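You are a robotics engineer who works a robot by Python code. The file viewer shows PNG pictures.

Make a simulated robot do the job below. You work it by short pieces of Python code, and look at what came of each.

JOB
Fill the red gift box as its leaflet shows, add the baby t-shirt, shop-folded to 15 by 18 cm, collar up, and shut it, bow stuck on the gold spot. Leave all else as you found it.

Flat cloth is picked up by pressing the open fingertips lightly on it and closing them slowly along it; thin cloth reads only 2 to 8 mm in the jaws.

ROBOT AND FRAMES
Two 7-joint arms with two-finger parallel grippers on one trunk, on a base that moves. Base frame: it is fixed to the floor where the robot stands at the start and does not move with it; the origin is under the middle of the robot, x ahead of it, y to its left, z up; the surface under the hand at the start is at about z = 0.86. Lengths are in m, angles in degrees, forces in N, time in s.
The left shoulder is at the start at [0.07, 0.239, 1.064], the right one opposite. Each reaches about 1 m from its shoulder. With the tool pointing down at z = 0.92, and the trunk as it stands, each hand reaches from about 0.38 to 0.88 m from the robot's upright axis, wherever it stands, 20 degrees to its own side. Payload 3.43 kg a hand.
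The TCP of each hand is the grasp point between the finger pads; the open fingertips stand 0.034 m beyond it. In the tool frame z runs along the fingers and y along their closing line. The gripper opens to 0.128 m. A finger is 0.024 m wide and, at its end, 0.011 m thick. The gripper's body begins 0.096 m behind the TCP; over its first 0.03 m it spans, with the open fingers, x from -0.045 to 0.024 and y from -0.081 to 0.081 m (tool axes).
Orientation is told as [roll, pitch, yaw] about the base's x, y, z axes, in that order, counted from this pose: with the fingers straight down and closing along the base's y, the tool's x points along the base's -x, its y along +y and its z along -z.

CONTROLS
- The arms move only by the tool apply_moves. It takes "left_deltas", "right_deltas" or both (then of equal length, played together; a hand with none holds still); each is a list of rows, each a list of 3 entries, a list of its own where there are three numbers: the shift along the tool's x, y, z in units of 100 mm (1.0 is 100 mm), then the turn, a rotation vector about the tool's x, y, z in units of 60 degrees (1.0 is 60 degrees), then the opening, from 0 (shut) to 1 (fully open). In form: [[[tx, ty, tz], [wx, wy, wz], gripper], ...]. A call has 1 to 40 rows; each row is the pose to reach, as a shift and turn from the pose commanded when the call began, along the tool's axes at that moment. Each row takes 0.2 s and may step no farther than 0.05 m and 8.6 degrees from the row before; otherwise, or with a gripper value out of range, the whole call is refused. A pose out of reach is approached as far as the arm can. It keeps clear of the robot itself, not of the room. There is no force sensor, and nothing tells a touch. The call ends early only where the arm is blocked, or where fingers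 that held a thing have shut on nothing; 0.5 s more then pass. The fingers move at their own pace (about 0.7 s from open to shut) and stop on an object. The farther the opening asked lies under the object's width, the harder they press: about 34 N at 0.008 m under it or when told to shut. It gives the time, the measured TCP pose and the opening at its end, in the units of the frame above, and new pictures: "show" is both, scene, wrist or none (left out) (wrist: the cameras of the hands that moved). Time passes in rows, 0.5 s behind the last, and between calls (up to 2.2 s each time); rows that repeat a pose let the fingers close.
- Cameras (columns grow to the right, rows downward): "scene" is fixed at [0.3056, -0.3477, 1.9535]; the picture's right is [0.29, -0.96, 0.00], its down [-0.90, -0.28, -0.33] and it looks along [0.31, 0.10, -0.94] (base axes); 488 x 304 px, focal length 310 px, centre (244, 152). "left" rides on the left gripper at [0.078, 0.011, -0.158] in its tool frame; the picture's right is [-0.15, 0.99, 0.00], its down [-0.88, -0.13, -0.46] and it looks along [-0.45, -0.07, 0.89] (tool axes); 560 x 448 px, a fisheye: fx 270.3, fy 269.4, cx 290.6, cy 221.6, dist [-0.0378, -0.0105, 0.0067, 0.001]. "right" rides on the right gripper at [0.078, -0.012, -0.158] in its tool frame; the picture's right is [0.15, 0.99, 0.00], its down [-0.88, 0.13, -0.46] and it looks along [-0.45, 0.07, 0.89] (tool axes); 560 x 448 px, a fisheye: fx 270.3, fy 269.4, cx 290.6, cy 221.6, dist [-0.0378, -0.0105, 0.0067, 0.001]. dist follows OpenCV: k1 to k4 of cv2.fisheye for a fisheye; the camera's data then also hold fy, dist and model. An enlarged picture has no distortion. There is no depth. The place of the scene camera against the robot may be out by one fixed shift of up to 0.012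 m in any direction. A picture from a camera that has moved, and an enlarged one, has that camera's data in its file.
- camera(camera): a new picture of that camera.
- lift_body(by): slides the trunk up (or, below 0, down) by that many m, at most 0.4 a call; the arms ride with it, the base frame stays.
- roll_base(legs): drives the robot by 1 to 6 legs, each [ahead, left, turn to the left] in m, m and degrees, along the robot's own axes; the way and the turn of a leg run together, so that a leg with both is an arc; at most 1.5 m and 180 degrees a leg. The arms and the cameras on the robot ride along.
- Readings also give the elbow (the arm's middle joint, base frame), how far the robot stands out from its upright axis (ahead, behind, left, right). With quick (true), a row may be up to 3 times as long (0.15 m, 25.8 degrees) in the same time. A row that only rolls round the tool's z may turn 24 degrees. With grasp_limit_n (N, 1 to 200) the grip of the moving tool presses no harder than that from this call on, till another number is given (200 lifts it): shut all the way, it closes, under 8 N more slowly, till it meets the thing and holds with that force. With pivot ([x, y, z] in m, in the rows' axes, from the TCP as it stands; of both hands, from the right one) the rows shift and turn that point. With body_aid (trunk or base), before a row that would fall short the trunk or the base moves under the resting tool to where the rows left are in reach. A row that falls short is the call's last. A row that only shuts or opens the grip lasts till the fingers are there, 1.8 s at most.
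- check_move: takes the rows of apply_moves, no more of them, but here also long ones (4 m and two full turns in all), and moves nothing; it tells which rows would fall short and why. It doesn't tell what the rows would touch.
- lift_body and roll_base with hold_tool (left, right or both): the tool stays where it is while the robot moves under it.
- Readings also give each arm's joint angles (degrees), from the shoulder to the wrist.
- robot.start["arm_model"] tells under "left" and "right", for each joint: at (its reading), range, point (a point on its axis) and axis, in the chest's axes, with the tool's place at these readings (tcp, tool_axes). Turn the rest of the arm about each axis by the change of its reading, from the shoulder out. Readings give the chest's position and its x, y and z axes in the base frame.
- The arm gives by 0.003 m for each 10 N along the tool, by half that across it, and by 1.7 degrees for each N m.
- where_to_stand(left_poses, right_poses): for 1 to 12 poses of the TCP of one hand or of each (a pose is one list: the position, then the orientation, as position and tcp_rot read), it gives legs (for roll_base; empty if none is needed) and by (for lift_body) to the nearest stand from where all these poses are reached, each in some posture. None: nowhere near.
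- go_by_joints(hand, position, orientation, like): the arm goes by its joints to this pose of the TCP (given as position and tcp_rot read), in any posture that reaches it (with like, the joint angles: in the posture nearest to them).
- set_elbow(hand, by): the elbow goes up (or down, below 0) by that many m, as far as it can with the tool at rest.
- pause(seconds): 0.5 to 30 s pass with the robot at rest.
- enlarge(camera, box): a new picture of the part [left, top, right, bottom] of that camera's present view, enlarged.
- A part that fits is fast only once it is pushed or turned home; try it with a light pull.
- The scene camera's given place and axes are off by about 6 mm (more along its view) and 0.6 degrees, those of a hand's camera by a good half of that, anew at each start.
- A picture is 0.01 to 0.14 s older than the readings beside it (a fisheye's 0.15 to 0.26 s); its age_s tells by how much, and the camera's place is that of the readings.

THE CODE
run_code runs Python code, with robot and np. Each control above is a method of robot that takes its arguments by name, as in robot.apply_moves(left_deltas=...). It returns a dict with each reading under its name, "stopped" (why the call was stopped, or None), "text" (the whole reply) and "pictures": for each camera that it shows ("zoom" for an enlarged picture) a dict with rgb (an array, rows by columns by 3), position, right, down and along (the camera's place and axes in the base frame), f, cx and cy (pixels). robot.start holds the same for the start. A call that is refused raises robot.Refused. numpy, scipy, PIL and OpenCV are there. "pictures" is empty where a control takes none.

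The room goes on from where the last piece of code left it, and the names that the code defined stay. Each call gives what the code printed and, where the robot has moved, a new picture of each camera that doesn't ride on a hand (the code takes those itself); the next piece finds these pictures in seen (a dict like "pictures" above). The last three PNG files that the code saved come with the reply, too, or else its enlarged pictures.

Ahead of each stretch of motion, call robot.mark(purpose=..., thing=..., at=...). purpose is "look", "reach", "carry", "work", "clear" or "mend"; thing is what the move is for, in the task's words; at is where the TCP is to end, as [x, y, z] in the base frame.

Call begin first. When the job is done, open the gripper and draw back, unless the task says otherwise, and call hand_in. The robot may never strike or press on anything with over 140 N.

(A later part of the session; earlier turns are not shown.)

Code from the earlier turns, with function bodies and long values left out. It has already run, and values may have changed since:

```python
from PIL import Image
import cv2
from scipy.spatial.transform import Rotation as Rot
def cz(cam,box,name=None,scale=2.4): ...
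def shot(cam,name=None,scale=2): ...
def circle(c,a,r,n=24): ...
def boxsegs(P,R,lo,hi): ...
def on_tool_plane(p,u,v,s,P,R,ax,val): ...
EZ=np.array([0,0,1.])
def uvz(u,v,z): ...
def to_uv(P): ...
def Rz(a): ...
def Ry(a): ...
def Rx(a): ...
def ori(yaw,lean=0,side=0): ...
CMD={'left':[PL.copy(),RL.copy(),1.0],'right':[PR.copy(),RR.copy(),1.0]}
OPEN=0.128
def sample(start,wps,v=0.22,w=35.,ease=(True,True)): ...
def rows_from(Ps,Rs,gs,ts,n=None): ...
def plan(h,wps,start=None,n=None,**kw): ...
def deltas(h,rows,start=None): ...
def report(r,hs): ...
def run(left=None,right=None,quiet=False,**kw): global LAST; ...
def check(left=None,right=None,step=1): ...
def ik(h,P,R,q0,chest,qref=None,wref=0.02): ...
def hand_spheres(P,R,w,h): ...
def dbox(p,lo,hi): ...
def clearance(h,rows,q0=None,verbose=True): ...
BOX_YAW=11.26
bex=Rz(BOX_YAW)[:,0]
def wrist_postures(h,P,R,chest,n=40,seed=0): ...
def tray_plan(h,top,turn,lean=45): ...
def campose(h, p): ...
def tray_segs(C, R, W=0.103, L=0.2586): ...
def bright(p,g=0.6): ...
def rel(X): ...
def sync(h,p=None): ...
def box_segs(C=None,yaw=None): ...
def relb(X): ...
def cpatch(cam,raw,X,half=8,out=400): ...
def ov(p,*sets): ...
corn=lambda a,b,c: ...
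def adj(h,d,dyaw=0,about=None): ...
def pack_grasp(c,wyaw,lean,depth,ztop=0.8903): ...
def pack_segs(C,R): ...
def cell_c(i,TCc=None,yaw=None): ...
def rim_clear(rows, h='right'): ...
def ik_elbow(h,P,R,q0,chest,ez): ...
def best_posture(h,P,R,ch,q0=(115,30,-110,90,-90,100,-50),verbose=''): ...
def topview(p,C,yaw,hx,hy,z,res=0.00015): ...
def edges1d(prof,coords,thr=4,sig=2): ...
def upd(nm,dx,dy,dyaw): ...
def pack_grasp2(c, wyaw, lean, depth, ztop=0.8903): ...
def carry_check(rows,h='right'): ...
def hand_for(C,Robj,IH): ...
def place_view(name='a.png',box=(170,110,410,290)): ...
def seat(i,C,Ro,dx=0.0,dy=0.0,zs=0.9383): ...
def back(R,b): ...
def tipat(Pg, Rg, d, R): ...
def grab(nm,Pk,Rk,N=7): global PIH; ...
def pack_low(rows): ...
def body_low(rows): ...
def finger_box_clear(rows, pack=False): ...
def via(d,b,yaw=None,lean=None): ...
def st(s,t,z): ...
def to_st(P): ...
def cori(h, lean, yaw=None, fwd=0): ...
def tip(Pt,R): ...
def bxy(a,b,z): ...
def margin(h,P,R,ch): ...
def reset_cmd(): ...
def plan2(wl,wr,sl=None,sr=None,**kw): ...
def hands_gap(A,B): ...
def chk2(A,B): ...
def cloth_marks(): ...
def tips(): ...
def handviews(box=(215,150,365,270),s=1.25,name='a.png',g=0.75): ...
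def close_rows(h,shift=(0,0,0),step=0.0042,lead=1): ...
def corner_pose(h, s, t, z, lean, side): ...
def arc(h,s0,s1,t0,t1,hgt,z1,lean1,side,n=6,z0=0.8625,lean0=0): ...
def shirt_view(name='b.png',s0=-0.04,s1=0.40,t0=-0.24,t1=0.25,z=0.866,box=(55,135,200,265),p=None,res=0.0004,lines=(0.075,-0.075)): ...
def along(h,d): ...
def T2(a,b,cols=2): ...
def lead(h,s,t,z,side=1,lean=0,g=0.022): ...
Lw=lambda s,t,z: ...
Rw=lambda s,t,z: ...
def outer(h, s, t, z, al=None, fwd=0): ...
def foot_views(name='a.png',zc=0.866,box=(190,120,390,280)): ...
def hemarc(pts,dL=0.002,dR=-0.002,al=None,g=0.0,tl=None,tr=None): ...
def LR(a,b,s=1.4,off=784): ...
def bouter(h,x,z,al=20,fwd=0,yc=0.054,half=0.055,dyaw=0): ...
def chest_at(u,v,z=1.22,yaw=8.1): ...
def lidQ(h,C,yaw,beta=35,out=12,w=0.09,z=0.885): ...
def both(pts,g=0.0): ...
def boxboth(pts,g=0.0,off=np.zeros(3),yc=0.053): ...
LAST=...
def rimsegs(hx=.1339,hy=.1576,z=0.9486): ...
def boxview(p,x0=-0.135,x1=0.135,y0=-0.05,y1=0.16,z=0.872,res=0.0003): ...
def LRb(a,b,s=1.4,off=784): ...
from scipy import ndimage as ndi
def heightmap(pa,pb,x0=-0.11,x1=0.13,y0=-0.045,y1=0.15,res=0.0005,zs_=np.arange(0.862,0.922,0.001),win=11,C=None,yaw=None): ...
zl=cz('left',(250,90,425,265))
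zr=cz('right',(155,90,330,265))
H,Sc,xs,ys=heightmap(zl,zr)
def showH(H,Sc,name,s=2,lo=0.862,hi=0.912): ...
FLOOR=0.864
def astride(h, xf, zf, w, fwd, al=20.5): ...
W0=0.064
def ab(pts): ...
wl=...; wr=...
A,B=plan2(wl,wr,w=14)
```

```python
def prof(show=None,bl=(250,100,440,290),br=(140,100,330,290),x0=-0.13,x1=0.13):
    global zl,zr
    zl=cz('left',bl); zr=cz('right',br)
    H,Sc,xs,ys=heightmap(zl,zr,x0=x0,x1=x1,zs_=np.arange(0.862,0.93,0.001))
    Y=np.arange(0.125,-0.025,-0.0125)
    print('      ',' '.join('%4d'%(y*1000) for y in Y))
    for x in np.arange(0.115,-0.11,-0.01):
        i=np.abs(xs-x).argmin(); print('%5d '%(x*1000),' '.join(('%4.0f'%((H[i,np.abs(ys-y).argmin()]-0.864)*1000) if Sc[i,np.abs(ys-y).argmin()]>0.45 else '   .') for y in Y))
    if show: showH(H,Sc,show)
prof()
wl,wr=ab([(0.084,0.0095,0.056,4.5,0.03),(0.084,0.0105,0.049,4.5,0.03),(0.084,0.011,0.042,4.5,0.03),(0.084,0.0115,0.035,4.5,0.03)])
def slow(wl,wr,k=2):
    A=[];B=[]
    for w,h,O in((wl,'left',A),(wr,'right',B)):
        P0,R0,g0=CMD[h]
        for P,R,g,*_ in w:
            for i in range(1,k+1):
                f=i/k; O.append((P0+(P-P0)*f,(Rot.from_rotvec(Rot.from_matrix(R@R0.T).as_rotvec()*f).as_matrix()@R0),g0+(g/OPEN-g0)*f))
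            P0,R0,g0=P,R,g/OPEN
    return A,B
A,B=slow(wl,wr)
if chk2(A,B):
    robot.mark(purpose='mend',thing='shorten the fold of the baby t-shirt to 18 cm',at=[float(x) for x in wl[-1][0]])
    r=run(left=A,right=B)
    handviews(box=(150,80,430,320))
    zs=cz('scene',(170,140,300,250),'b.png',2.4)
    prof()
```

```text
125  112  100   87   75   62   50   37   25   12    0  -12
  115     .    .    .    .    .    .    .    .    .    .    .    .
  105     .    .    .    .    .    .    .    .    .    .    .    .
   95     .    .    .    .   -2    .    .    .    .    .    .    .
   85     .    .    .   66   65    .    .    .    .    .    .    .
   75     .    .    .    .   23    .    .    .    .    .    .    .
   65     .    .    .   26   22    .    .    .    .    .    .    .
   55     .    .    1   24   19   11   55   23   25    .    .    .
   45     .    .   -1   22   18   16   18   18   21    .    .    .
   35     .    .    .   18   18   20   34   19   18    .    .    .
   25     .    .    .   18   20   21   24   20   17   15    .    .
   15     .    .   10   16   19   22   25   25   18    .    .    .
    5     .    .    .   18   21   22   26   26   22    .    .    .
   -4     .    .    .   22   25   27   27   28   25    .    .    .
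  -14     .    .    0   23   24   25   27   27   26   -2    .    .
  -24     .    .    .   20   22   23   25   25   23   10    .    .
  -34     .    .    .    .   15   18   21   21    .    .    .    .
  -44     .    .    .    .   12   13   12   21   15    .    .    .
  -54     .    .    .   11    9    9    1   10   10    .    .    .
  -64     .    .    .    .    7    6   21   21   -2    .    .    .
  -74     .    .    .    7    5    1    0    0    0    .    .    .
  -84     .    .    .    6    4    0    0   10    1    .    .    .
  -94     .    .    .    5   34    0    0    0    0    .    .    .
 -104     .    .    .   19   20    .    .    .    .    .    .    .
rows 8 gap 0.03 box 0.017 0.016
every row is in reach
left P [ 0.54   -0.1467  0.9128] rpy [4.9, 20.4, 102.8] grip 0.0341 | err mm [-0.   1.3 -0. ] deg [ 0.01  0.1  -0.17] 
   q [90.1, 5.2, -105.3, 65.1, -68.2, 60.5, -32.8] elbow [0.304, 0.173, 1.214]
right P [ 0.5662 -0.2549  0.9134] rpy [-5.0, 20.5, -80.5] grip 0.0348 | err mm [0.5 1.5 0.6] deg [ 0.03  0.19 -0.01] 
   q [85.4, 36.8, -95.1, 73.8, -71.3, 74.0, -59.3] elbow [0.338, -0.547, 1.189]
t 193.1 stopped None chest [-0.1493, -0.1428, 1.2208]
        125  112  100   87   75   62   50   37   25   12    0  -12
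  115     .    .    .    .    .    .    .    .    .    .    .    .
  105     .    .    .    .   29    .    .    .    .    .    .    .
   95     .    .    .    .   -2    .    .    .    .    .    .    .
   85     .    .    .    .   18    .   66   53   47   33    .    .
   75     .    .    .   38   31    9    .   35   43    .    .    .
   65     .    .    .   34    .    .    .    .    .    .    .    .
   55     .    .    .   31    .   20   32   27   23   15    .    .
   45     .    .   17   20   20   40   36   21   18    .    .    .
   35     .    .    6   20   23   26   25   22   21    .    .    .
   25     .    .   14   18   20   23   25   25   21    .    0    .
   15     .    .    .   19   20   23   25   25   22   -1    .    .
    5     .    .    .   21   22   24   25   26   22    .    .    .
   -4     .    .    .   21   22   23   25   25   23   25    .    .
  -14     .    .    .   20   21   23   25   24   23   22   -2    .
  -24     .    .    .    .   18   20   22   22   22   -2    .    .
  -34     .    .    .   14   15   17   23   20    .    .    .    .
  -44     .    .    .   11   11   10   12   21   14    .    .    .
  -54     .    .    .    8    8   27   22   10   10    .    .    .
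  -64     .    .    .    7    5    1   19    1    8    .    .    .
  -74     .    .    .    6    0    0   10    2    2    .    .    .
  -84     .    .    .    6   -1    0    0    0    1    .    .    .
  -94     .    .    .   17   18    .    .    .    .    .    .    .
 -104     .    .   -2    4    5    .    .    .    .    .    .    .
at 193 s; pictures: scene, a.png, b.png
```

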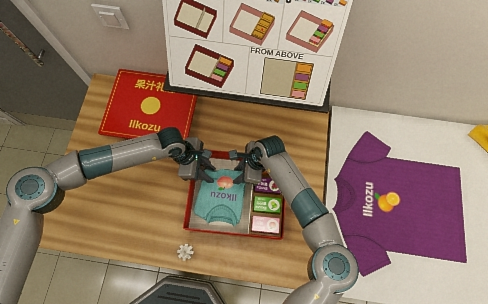

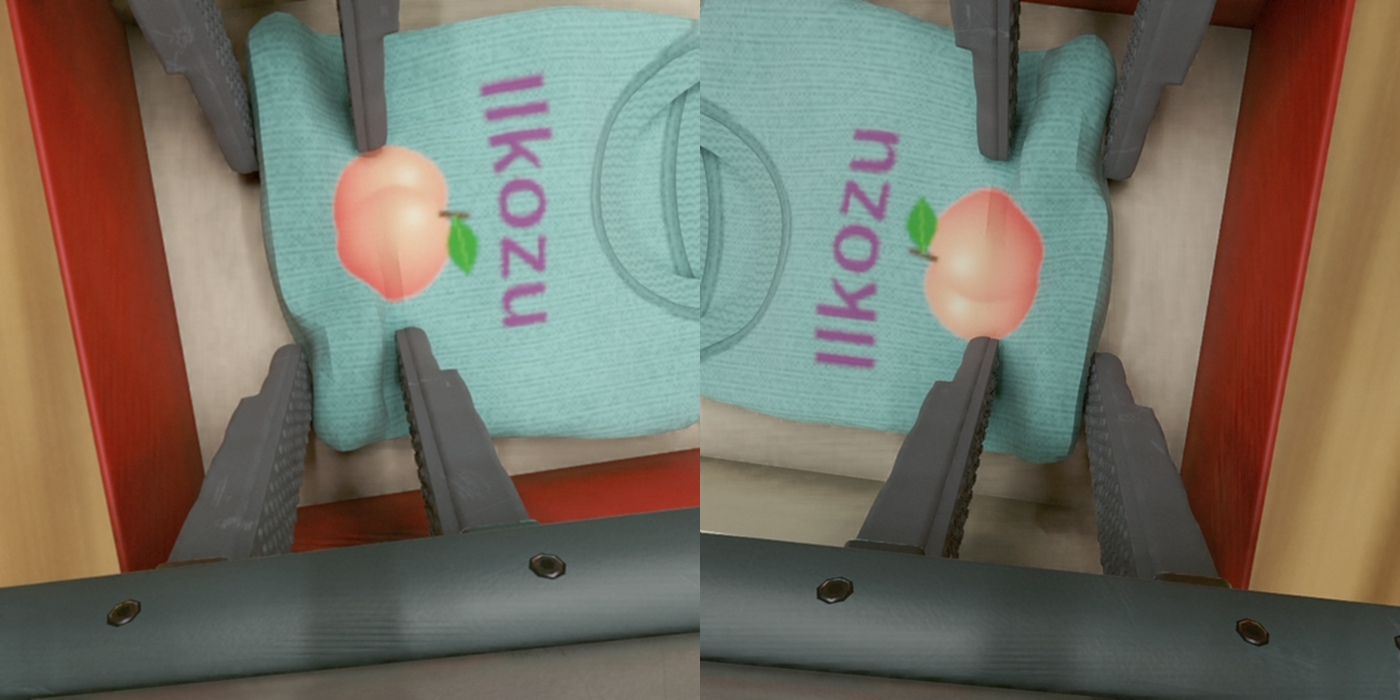

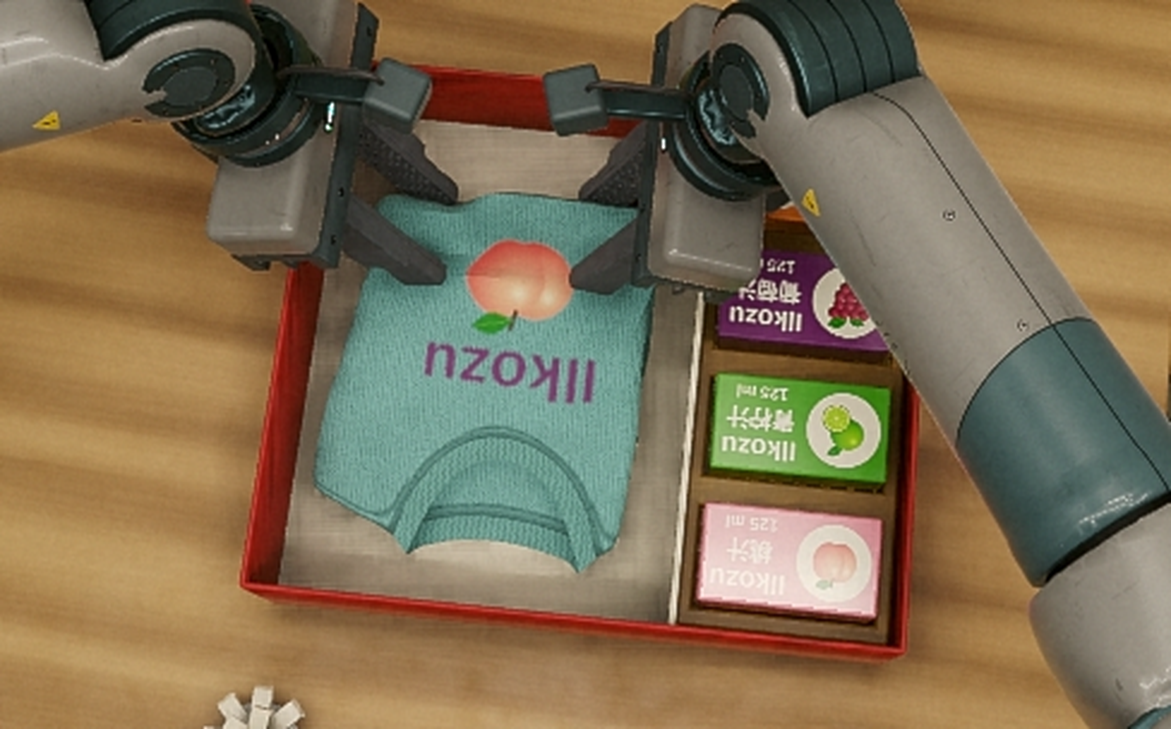

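```python
wl,wr=ab([(0.084,0.0105,0.028,4.5,0.03),(0.084,0.0105,0.021,4.5,0.03),(0.084,0.011,0.014,4.5,0.03),(0.084,0.0115,0.006,4.5,0.03)])
wr=[(P-EZ*0.001,R,g,s) for P,R,g,s in wr]
A,B=slow(wl,wr)
A+=[(A[-1][0],A[-1][1],0.0)]*2; B+=[(B[-1][0],B[-1][1],0.0)]*2
if chk2(A,B):
    robot.mark(purpose='mend',thing='shorten the fold of the baby t-shirt to 18 cm',at=[float(x) for x in wl[-1][0]])
    r=run(left=A,right=B,grasp_limit_n=25)
    handviews(box=(150,80,430,320))
    zs=cz('scene',(170,140,300,250),'b.png',2.4)
    prof()
```

```text
rows 10 gap 0.03 box 0.017 0.016
every row is in reach
left P [ 0.5543 -0.1437  0.9122] rpy [5.0, 20.2, 102.9] grip 0.0077 | err mm [0.1 1.4 0.5] deg [ 0.19  0.23 -0.11] 
   q [89.4, 3.7, -104.6, 60.2, -67.3, 62.4, -36.0] elbow [0.305, 0.162, 1.208]
right P [ 0.5797 -0.2518  0.9123] rpy [-4.9, 20.3, -80.4] grip 0.0079 | err mm [-0.1  1.7  1.6] deg [-0.15  0.07  0.05] 
   q [85.1, 34.8, -94.8, 69.8, -71.1, 74.9, -61.3] elbow [0.343, -0.533, 1.187]
t 195.9 stopped None chest [-0.1497, -0.1429, 1.2208]
        125  112  100   87   75   62   50   37   25   12    0  -12
  115     .    .    .    .   59    .    .    .    .    .    .    .
  105     .    .    .    .   -2    .    .   -2    .    .    .    .
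   95     .    .    .   13   -2   -1    9   10    .    .    .    .
   85     .    .    .   44   43   57   39   39   51    .    .    .
   75     .    .    .   37   37   50   39   10   13   21    .    .
   65     .    .    .   18   20   38   29   20   17    .    .    .
   55     .    .   16   14   18   21   24   23   21    .    .    .
   45     .    .    .   17   18   20   24   25   23    0    .    .
   35     .    .    .   21   20   21   24   26   23    .    .    .
   25     .    .    .   22   22   22   24   26   23    .    .    .
   15     .    .    .   22   22   24   25   25   23    .    .    .
    5     .    .    .   19   20   22   24   24   23   -2    .    .
   -4     .    .    .   16   17   20   22   23    .    .    .    .
  -14     .    .    .   12   12   14   17   19   19    .    .    .
  -24     .    .    .    9    9   34   14   14   15    .    .    .
  -34     .    .    .    7   15   21    3    .   11    .    .    .
  -44     .    .    .    5   -1   -1    0    1    4    .    .    .
  -54     .    .   -2    7   -1   -1    0    0    1    .    .    .
  -64     .    .    .    2   -1    0    0    0    1    .    .    .
  -74     .    .    .   25   26    .    .    .    .    .    .    .
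  -84     .    .    .   11   12    .    .    .    .    .    .    .
  -94     .    .    .   -2   -2    .    .    .    .    .    .    .
 -104     .    .    .    .    .    .    .    .    .    .    .    .
at 196 s; pictures: scene, a.png, b.png
```

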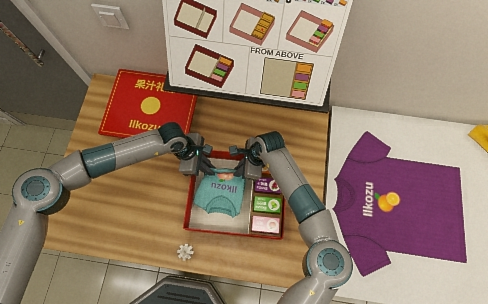

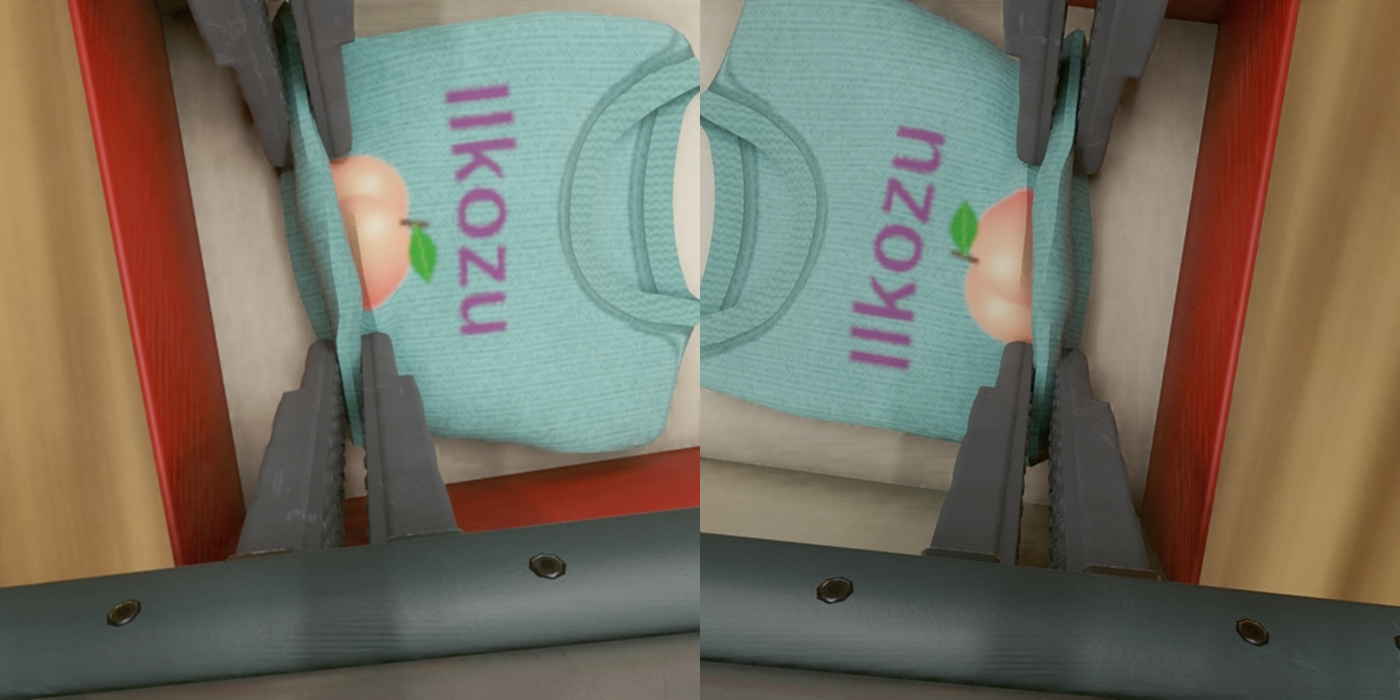

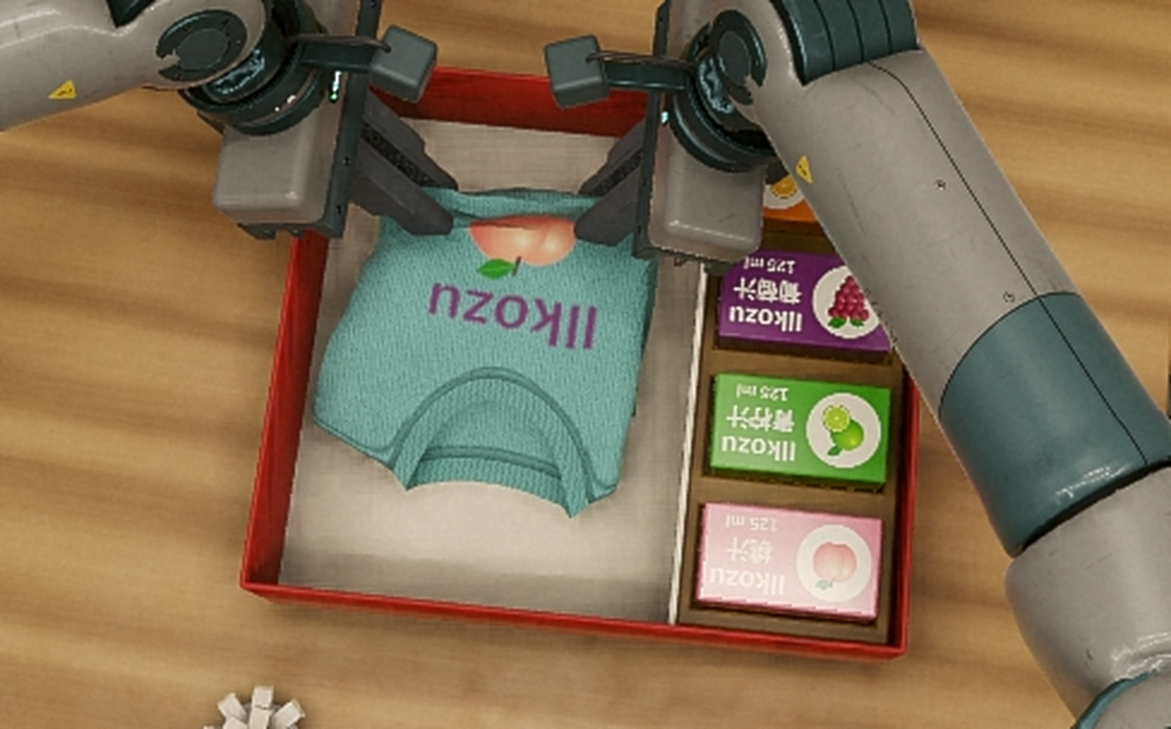

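```python
Image.fromarray(np.concatenate([boxview(z,z=0.882,res=0.0004) for z in(zl,zr,zs)],1)).save('c.png')
zl2=cz('left',(240,100,340,200)); zr2=cz('right',(240,110,340,210))
ims=[np.array(Image.fromarray(bright(z,0.8)['rgb']).resize((700,700),Image.LANCZOS)) for z in(zl2,zr2)]
Image.fromarray(np.concatenate(ims,1)).save('b.png')
```

```text
at 196 s; pictures: c.png, b.png
```

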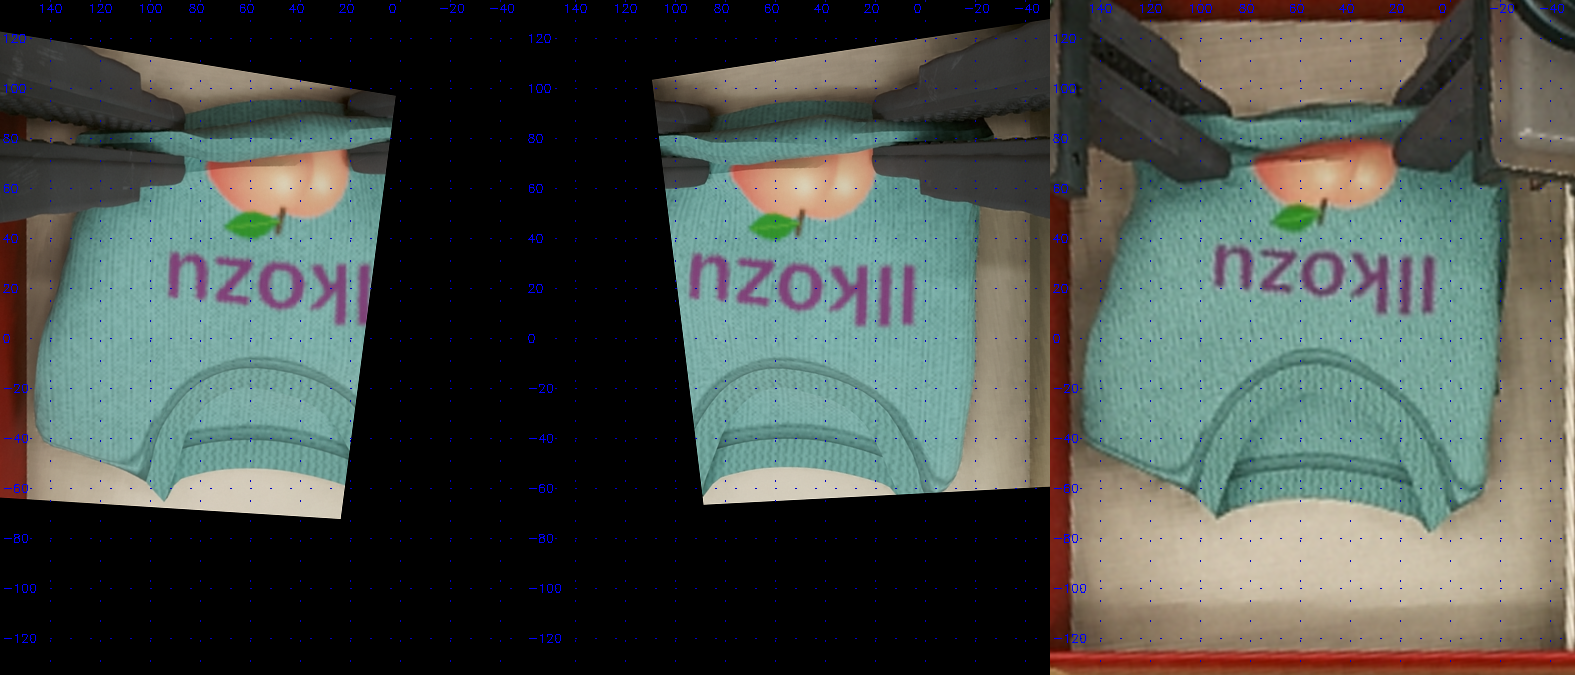

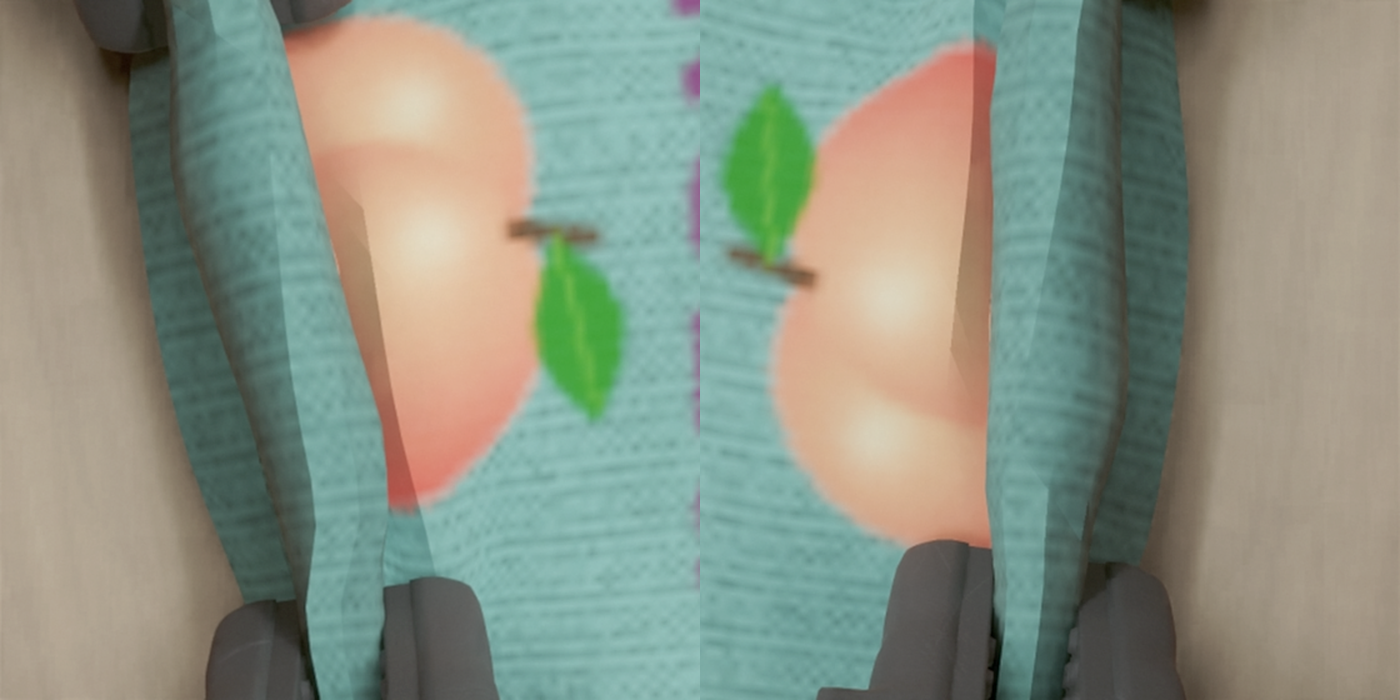

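```python
def pin(xl,xr,z,fw,g=0.0,dy=0.0):
    xm=(xl+xr)/2; dyaw=np.degrees(np.arctan2(xr-xl,0.11))
    return [(*bouter(h,xm,FLOOR+z,al=20.5,fwd=fw,yc=0.053+dy,dyaw=dyaw),g) for h in('left','right')]
for h in('left','right'):
    P,R,_=CMD[h]; print(h,relb(P+R@np.array([-.012,0,.034])))
W=[pin(0.076,0.084,0.024,6),pin(0.076,0.089,0.034,8,dy=0.002),pin(0.081,0.094,0.024,8,dy=0.002)]
wl=[w[0] for w in W]; wr=[w[1] for w in W]
A,B=plan2(wl,wr,v=0.04,w=10); o=clearance('right',B); o=clearance('left',A)
if chk2(A,B):
    robot.mark(purpose='mend',thing='square the fold of the baby t-shirt',at=[float(x) for x in wl[-1][0]])
    r=run(left=A,right=B)
    handviews(box=(150,80,430,320))
    zs=cz('scene',(170,140,300,250),'b.png',2.4)
```

```text
left [ 77.  108.  875.7]
right [ 81.   -2.  874.7]
shelf clearance hand 0.019 arm 0.028; worst ik err 0.000 q end [ 85.  29. -94.  57. -68.  84. -73.]
shelf clearance hand 0.062 arm 0.071; worst ik err 0.000 q end [  90.    3. -104.   57.  -65.   64.  -31.]
rows 7 gap 0.029 box 0.017 0.009
every row is in reach
left P [ 0.5604 -0.1405  0.9234] rpy [8.6, 20.2, 111.0] grip 0.0077 | err mm [ 0.7  1.3 -0.3] deg [ 0.06  0.09 -0.  ] 
   q [89.8, 3.8, -103.9, 58.6, -65.3, 63.6, -30.6] elbow [0.305, 0.162, 1.212]
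right P [ 0.5949 -0.246   0.9243] rpy [-8.6, 20.0, -75.2] grip 0.0077 | err mm [0.8 1.7 0.6] deg [-0.3  -0.01 -0.2 ] 
   q [85.8, 28.9, -94.0, 58.2, -68.3, 83.5, -71.4] elbow [0.358, -0.491, 1.19]
t 198.1 stopped None chest [-0.1492, -0.1427, 1.2208]
at 199 s; pictures: scene, a.png, b.png
```

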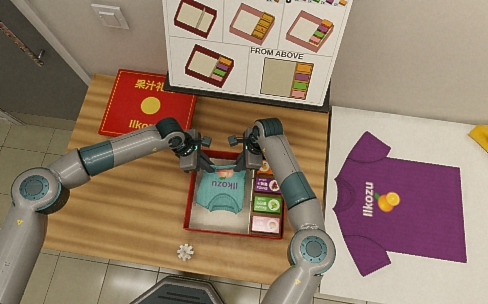

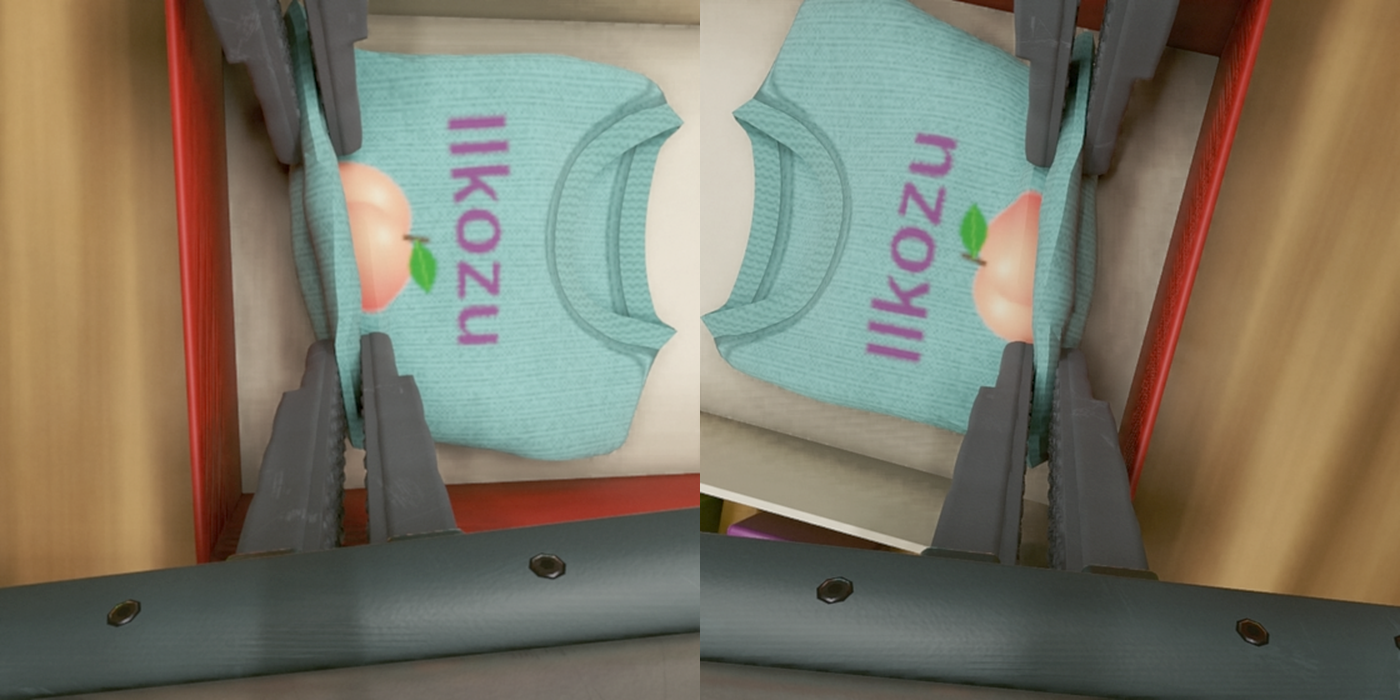

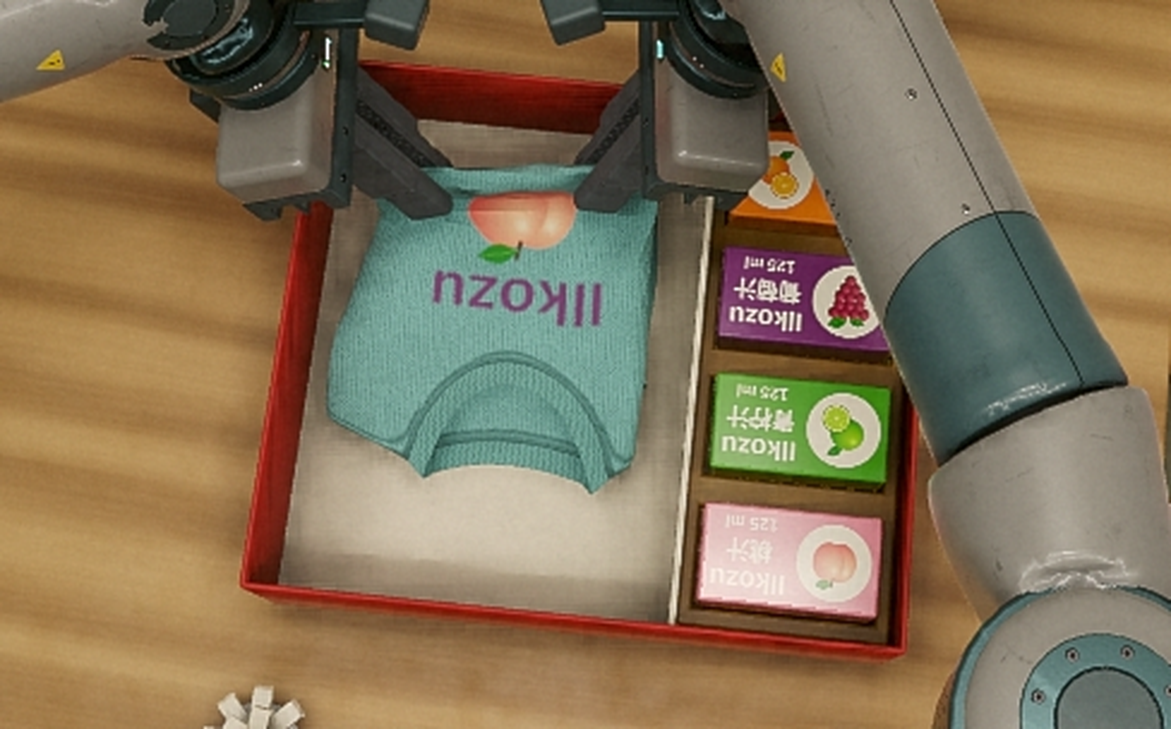

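```python
W=[pin(0.074,0.086,0.018,7,dy=0.002),pin(0.066,0.077,0.016,6,dy=0.002),pin(0.069,0.080,0.016,6,0.013,dy=0.002),pin(0.074,0.085,0.017,4,0.023,dy=0.002),pin(0.083,0.092,0.024,1,0.023,dy=0.002),pin(0.084,0.091,0.046,0,0.023,dy=0.002),pin(0.06,0.062,0.085,-3,0.023,dy=0.002)]
wl=[w[0] for w in W]; wr=[w[1] for w in W]
A,B=plan2(wl,wr,v=0.05,w=12); o=clearance('right',B); o=clearance('left',A); print(finger_box_clear(B))
if chk2(A,B):
    robot.mark(purpose='clear',thing='let go of the folded baby t-shirt',at=[float(x) for x in wl[-1][0]])
    r=run(left=A,right=B)
    zs=cz('scene',(170,140,300,250),'b.png',2.4)
    prof(bl=(230,70,440,280),br=(140,70,350,280))
    Image.fromarray(np.concatenate([boxview(z,z=0.880,res=0.0004) for z in(zl,zr,zs)],1)).save('c.png')
```

```text
shelf clearance hand 0.027 arm 0.036; worst ik err 0.000 q end [ 91.  42. -93.  85. -75.  72. -55.]
shelf clearance hand 0.068 arm 0.077; worst ik err 0.000 q end [  98.    8. -106.   76.  -73.   57.  -23.]
[0.012, 0.022, 0.021, 0.015, 0.009, 0.008, 0.009, 0.01, 0.015, 0.022, 0.027, 0.034, 0.042, 0.045]
rows 14 gap 0.03 box 0.014 0.008
every row is in reach
left P [ 0.5328 -0.1456  0.9845] rpy [-3.2, 20.5, 101.1] grip 0.0228 | err mm [ 0.3  1.9 -0.5] deg [-0.03 -0.   -0.08] 
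   q [98.7, 8.3, -106.9, 77.1, -73.0, 56.5, -22.4] elbow [0.296, 0.196, 1.278]
right P [ 0.5565 -0.2543  0.9855] rpy [3.1, 20.5, -76.5] grip 0.0228 | err mm [0.3 1.9 0.5] deg [0.01 0.1  0.11] 
   q [91.4, 41.8, -94.2, 85.2, -74.2, 71.8, -54.2] elbow [0.322, -0.58, 1.228]
t 202.0 stopped None chest [-0.1494, -0.1427, 1.2223]
        125  112  100   87   75   62   50   37   25   12    0  -12
  115     .   66   66   64   62   66   66   66   66   66   64    .
  105     1   66    .    .    .   60   62   64   66   62    .    .
   95     .    .    .    .   14   11    .   39    .    .    .    .
   85     .    .    .    .   18    .   20   22    .    .    .    .
   75    21   -2   19    .   19    .   19   18   18   18   19   22
   65    66    .   18    .   21   21   22   19   18   66    .   22
   55    65    .    .    .   19   10   21    .    .    .    .    .
   45     .    .    .    .   20   29   21    .    .    .    .    .
   35     .    .   63    .   22   48   14   25   49   50    .    .
   25     .    .   21   22   22   19   23   23   20   19   19    .
   15     .   21   54   21   21   39   31   21   20   20   21   61
    5    21   20   20   18   42   20   21   21   21   21   21   22
   -4    21   20   18   15    .    8    .   36   27   19    .   62
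  -14    19   17    .    .    3   -1   23   24   23   18   15   64
  -24    17   14   11    7    4    .    .   43    9    .   14   66
  -34    14    .    9    4    4   -2   -1   34   19    9   13   15
  -44    18   10    7    3    0    .   66   35   24   13   11   13
  -54    12   14    4    4    0   -2   -2   34   23   12   10    8
  -64     .    9   10   66   66   66   66   66   10   12    7    5
  -74    45   52   49   51   54   57   58   51   57   53    6   53
  -84    31   31   34   36   39   66   66   66   45   33   45   40
  -94    25   24   52   50   52   52   52   52   51   25   28   53
 -104    35   37   35    5   36   38   41   38   35    7   34   43
at 202 s; pictures: scene, b.png, c.png
```

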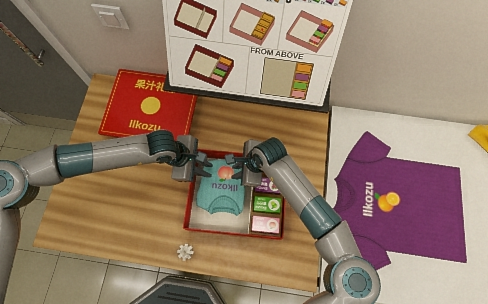

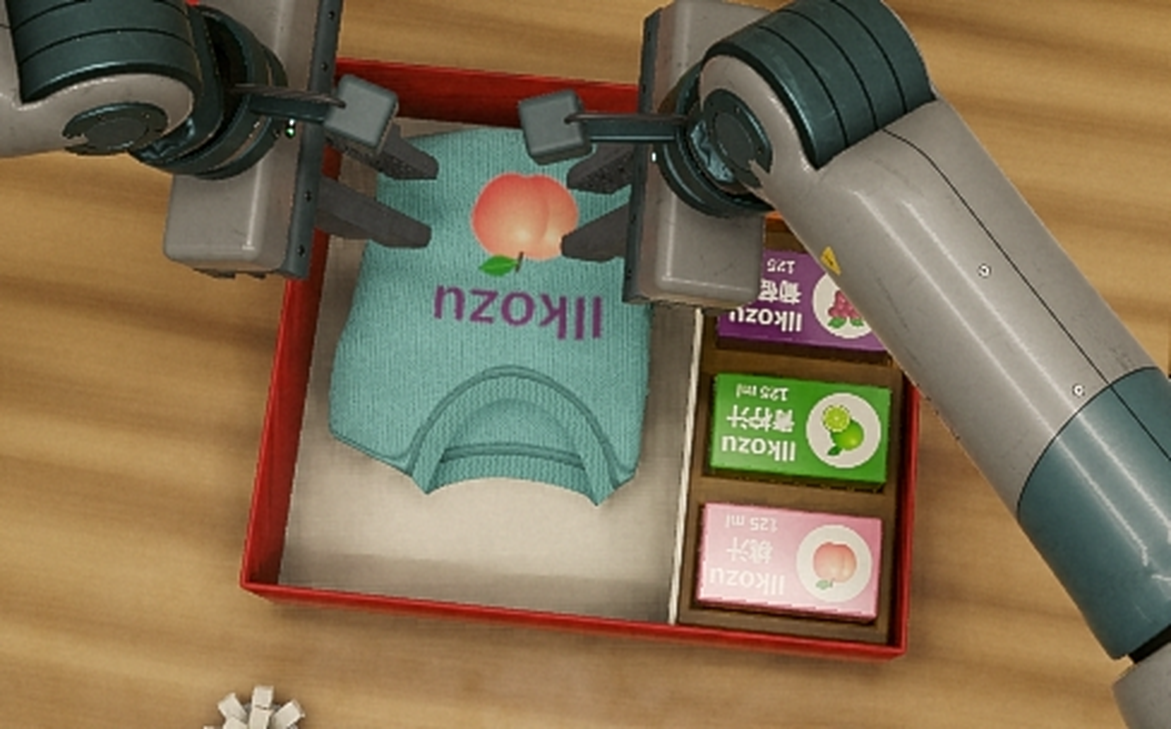

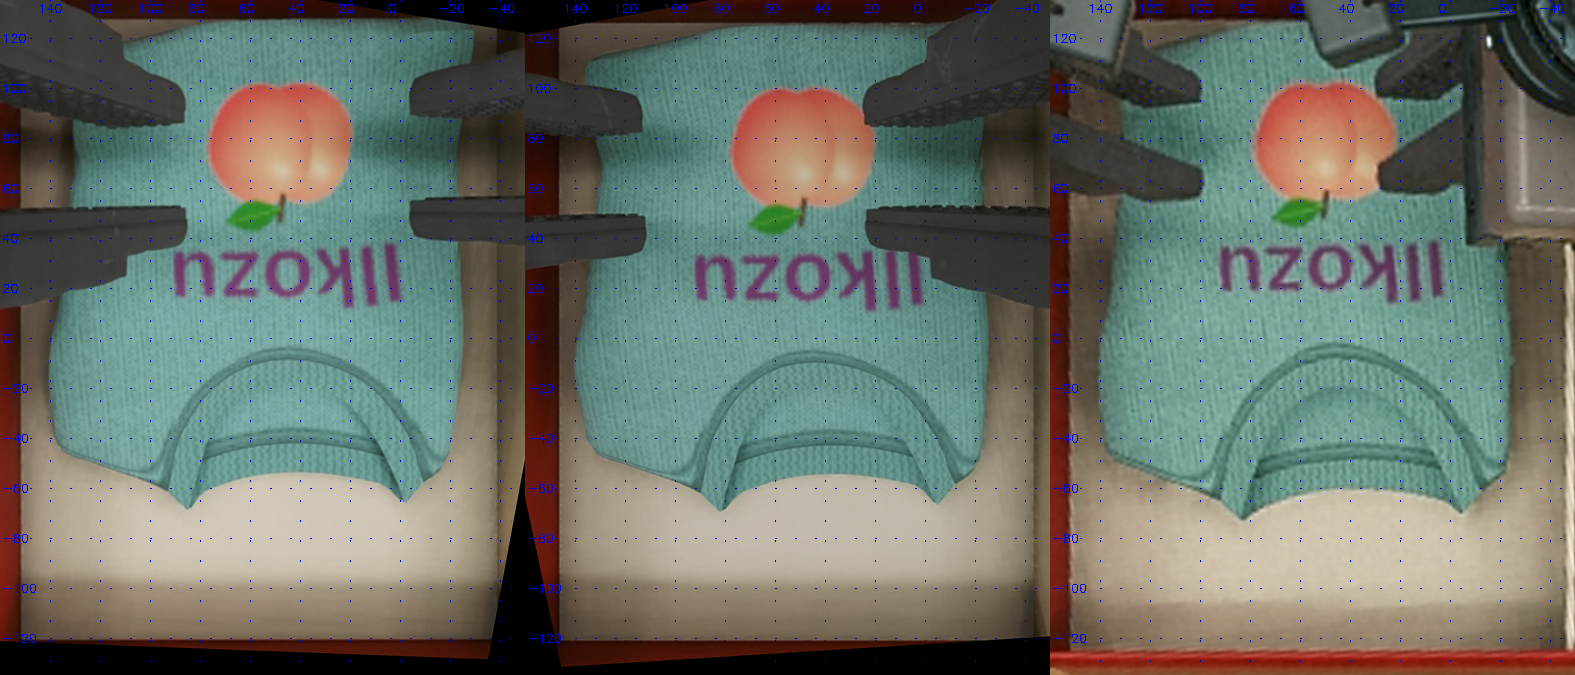

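```python
zl2=cz('left',(200,90,330,260)); zr2=cz('right',(260,90,390,270))
ims=[np.array(Image.fromarray(bright(z,0.7)['rgb']).resize((784,784),Image.LANCZOS)) for z in(zl2,zr2)]
Image.fromarray(np.concatenate(ims,1)).save('b.png')
zl=cz('left',(220,90,390,260)); zr=cz('right',(190,90,360,260))
H,Sc,xs,ys=heightmap(zl,zr,x0=-0.09,x1=0.135,zs_=np.arange(0.862,0.915,0.001),win=9)
showH(H,Sc,'a.png')
Y=np.arange(0.125,-0.025,-0.0125)
print('      ',' '.join('%4d'%(y*1000) for y in Y))
for x in np.arange(0.125,-0.08,-0.01):
    i=np.abs(xs-x).argmin(); print('%5d '%(x*1000),' '.join(('%4.0f'%((H[i,np.abs(ys-y).argmin()]-0.864)*1000) if Sc[i,np.abs(ys-y).argmin()]>0.4 else '   .') for y in Y))
```

```text
125  112  100   87   75   62   50   37   25   12    0  -12
  125     .   38   41   43   45   43   45   44   42   40   38   28
  115     .   51   50   51   51    7   51   51   51   51    .    .
  105    -2    .    .   47   43   15   46   21   34    .    .    .
   95     .    .    .    .   49   11    .   38    .    .    .    .
   85     .    .    .    .   18    .   19   22   33    .    .   41
   75    22   18   18   11   19   19   51   18   17   18   18   22
   65    17    .   18    .   20   18   22   18   17   44   19   43
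   55    49    .    .    .   19    8   21   13    .    .    .    .
   45     .    .    .    .   19   30   21   23    .    .    .    .
   35     .    .    .   21   22   48   13   24   49   50    .    .
   25     .    .   21   22   22   19   23   22   19   18   19    .
   15     .   20    .   21   21   39   31   21   20   19   21    .
    5     .   20   19   17   41   19   20   20   21   21   21    0
   -4    -1   19   18   14    .    7   -2   35   26   18   -1    .
  -14     .   17   41   11    3   -1   22   23   23   17   14    .
  -24     .   13   11    7    4    .    .   43    8   21   13    .
  -34     .   11    8    4    3   -2   -2   34   19    7   13    .
  -44     .    .    .    2    .   51    .    .   11    .    .    .
  -54     .    .    .    .   35   33   33   34    .    .    .    .
  -64     .    .    .    .    4    1    1    2    .    .    .    .
  -74     .    .    .    .    .    .    .    .    .    .    .    .
at 202 s; pictures: b.png, a.png
```

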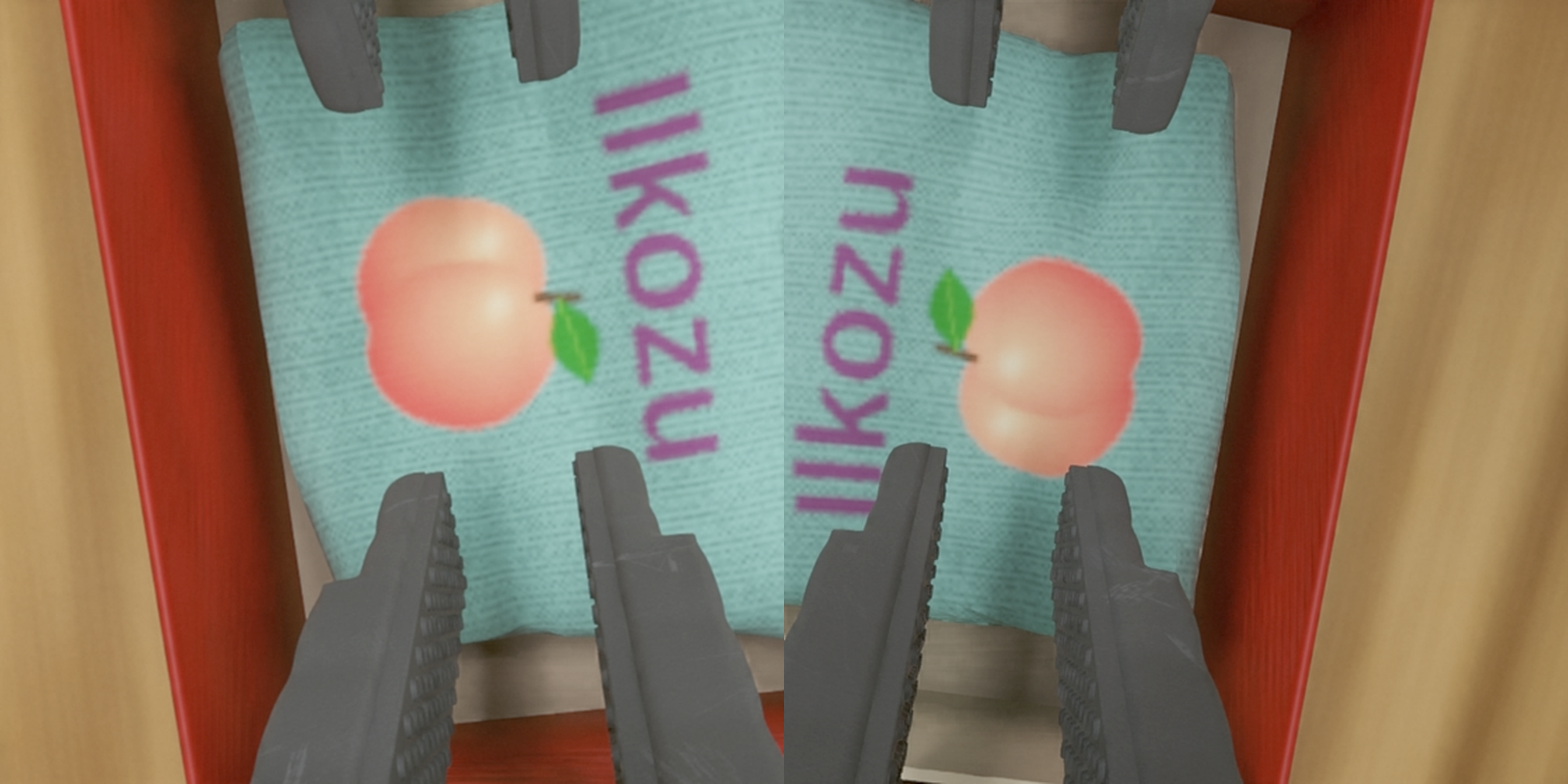

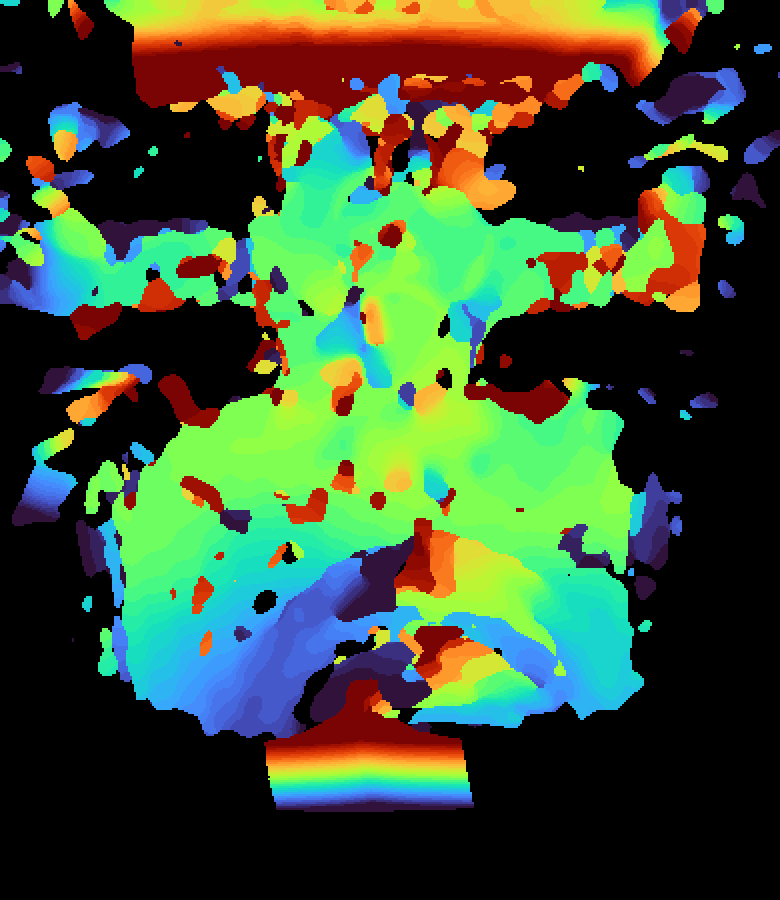

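```python
def teal(im):
    im=im.astype(float); return (im[...,1]-im[...,0]>14)&(im[...,2]-im[...,0]>8)&(im[...,1]>50)
def outline(ps,z,res=0.0004):
    out=[]
    for p in ps:
        im,xs,ys=topview(p,bxy(0.02,0.055,0),BOX_YAW,0.125,0.105,z,res); out.append(teal(im))
    return out,xs+0.02,ys+0.055
zl=cz('left',(205,70,435,300)); zr=cz('right',(145,70,375,300)); zs=cz('scene',(185,150,260,225))
for z in (0.868,0.876,0.884):
    M,xs,ys=outline((zl,zr,zs),z)
    for nm,m in zip(('L','R','S'),M):
        m=ndi.binary_opening(m,iterations=3); i,j=np.nonzero(m); pts=np.stack([xs[i],ys[j]],1).astype(np.float32)*1000
        rc=cv2.minAreaRect(pts); print(z,nm,'x',np.round([pts[:,0].min(),pts[:,0].max()],1),'y',np.round([pts[:,1].min(),pts[:,1].max()],1),'rect',np.round(rc[1],1),round(rc[2],1))
```

```text
0.868 L x [-72.6 131. ] y [-34.  142.4] rect [172.  206.8] 88.1
0.868 R x [-73.8 128.2] y [-26.8 145.2] rect [172. 202.] 90.0
0.868 S x [-71.  142.6] y [-49.6 141.6] rect [180.  223.4] 85.0
0.876 L x [-69.4 128.2] y [-30.8 140.8] rect [167.  201.3] 88.0
0.876 R x [-70.6 126.2] y [-25.6 141.6] rect [196.  167.6] 1.3
0.876 S x [-71.8 139.8] y [-49.6 140.4] rect [178.8 221.4] 85.0
0.884 L x [-66.6 125.8] y [-27.2 139.6] rect [162.5 196. ] 88.0
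0.884 R x [-67.4 123.8] y [-24.4 138.4] rect [190.4 163.2] 1.6
0.884 S x [-73.  137.4] y [-49.6 139.2] rect [177.7 219.9] 85.1
at 202 s; pictures: 549_zoom.png, 550_zoom.png, 551_zoom.png
```

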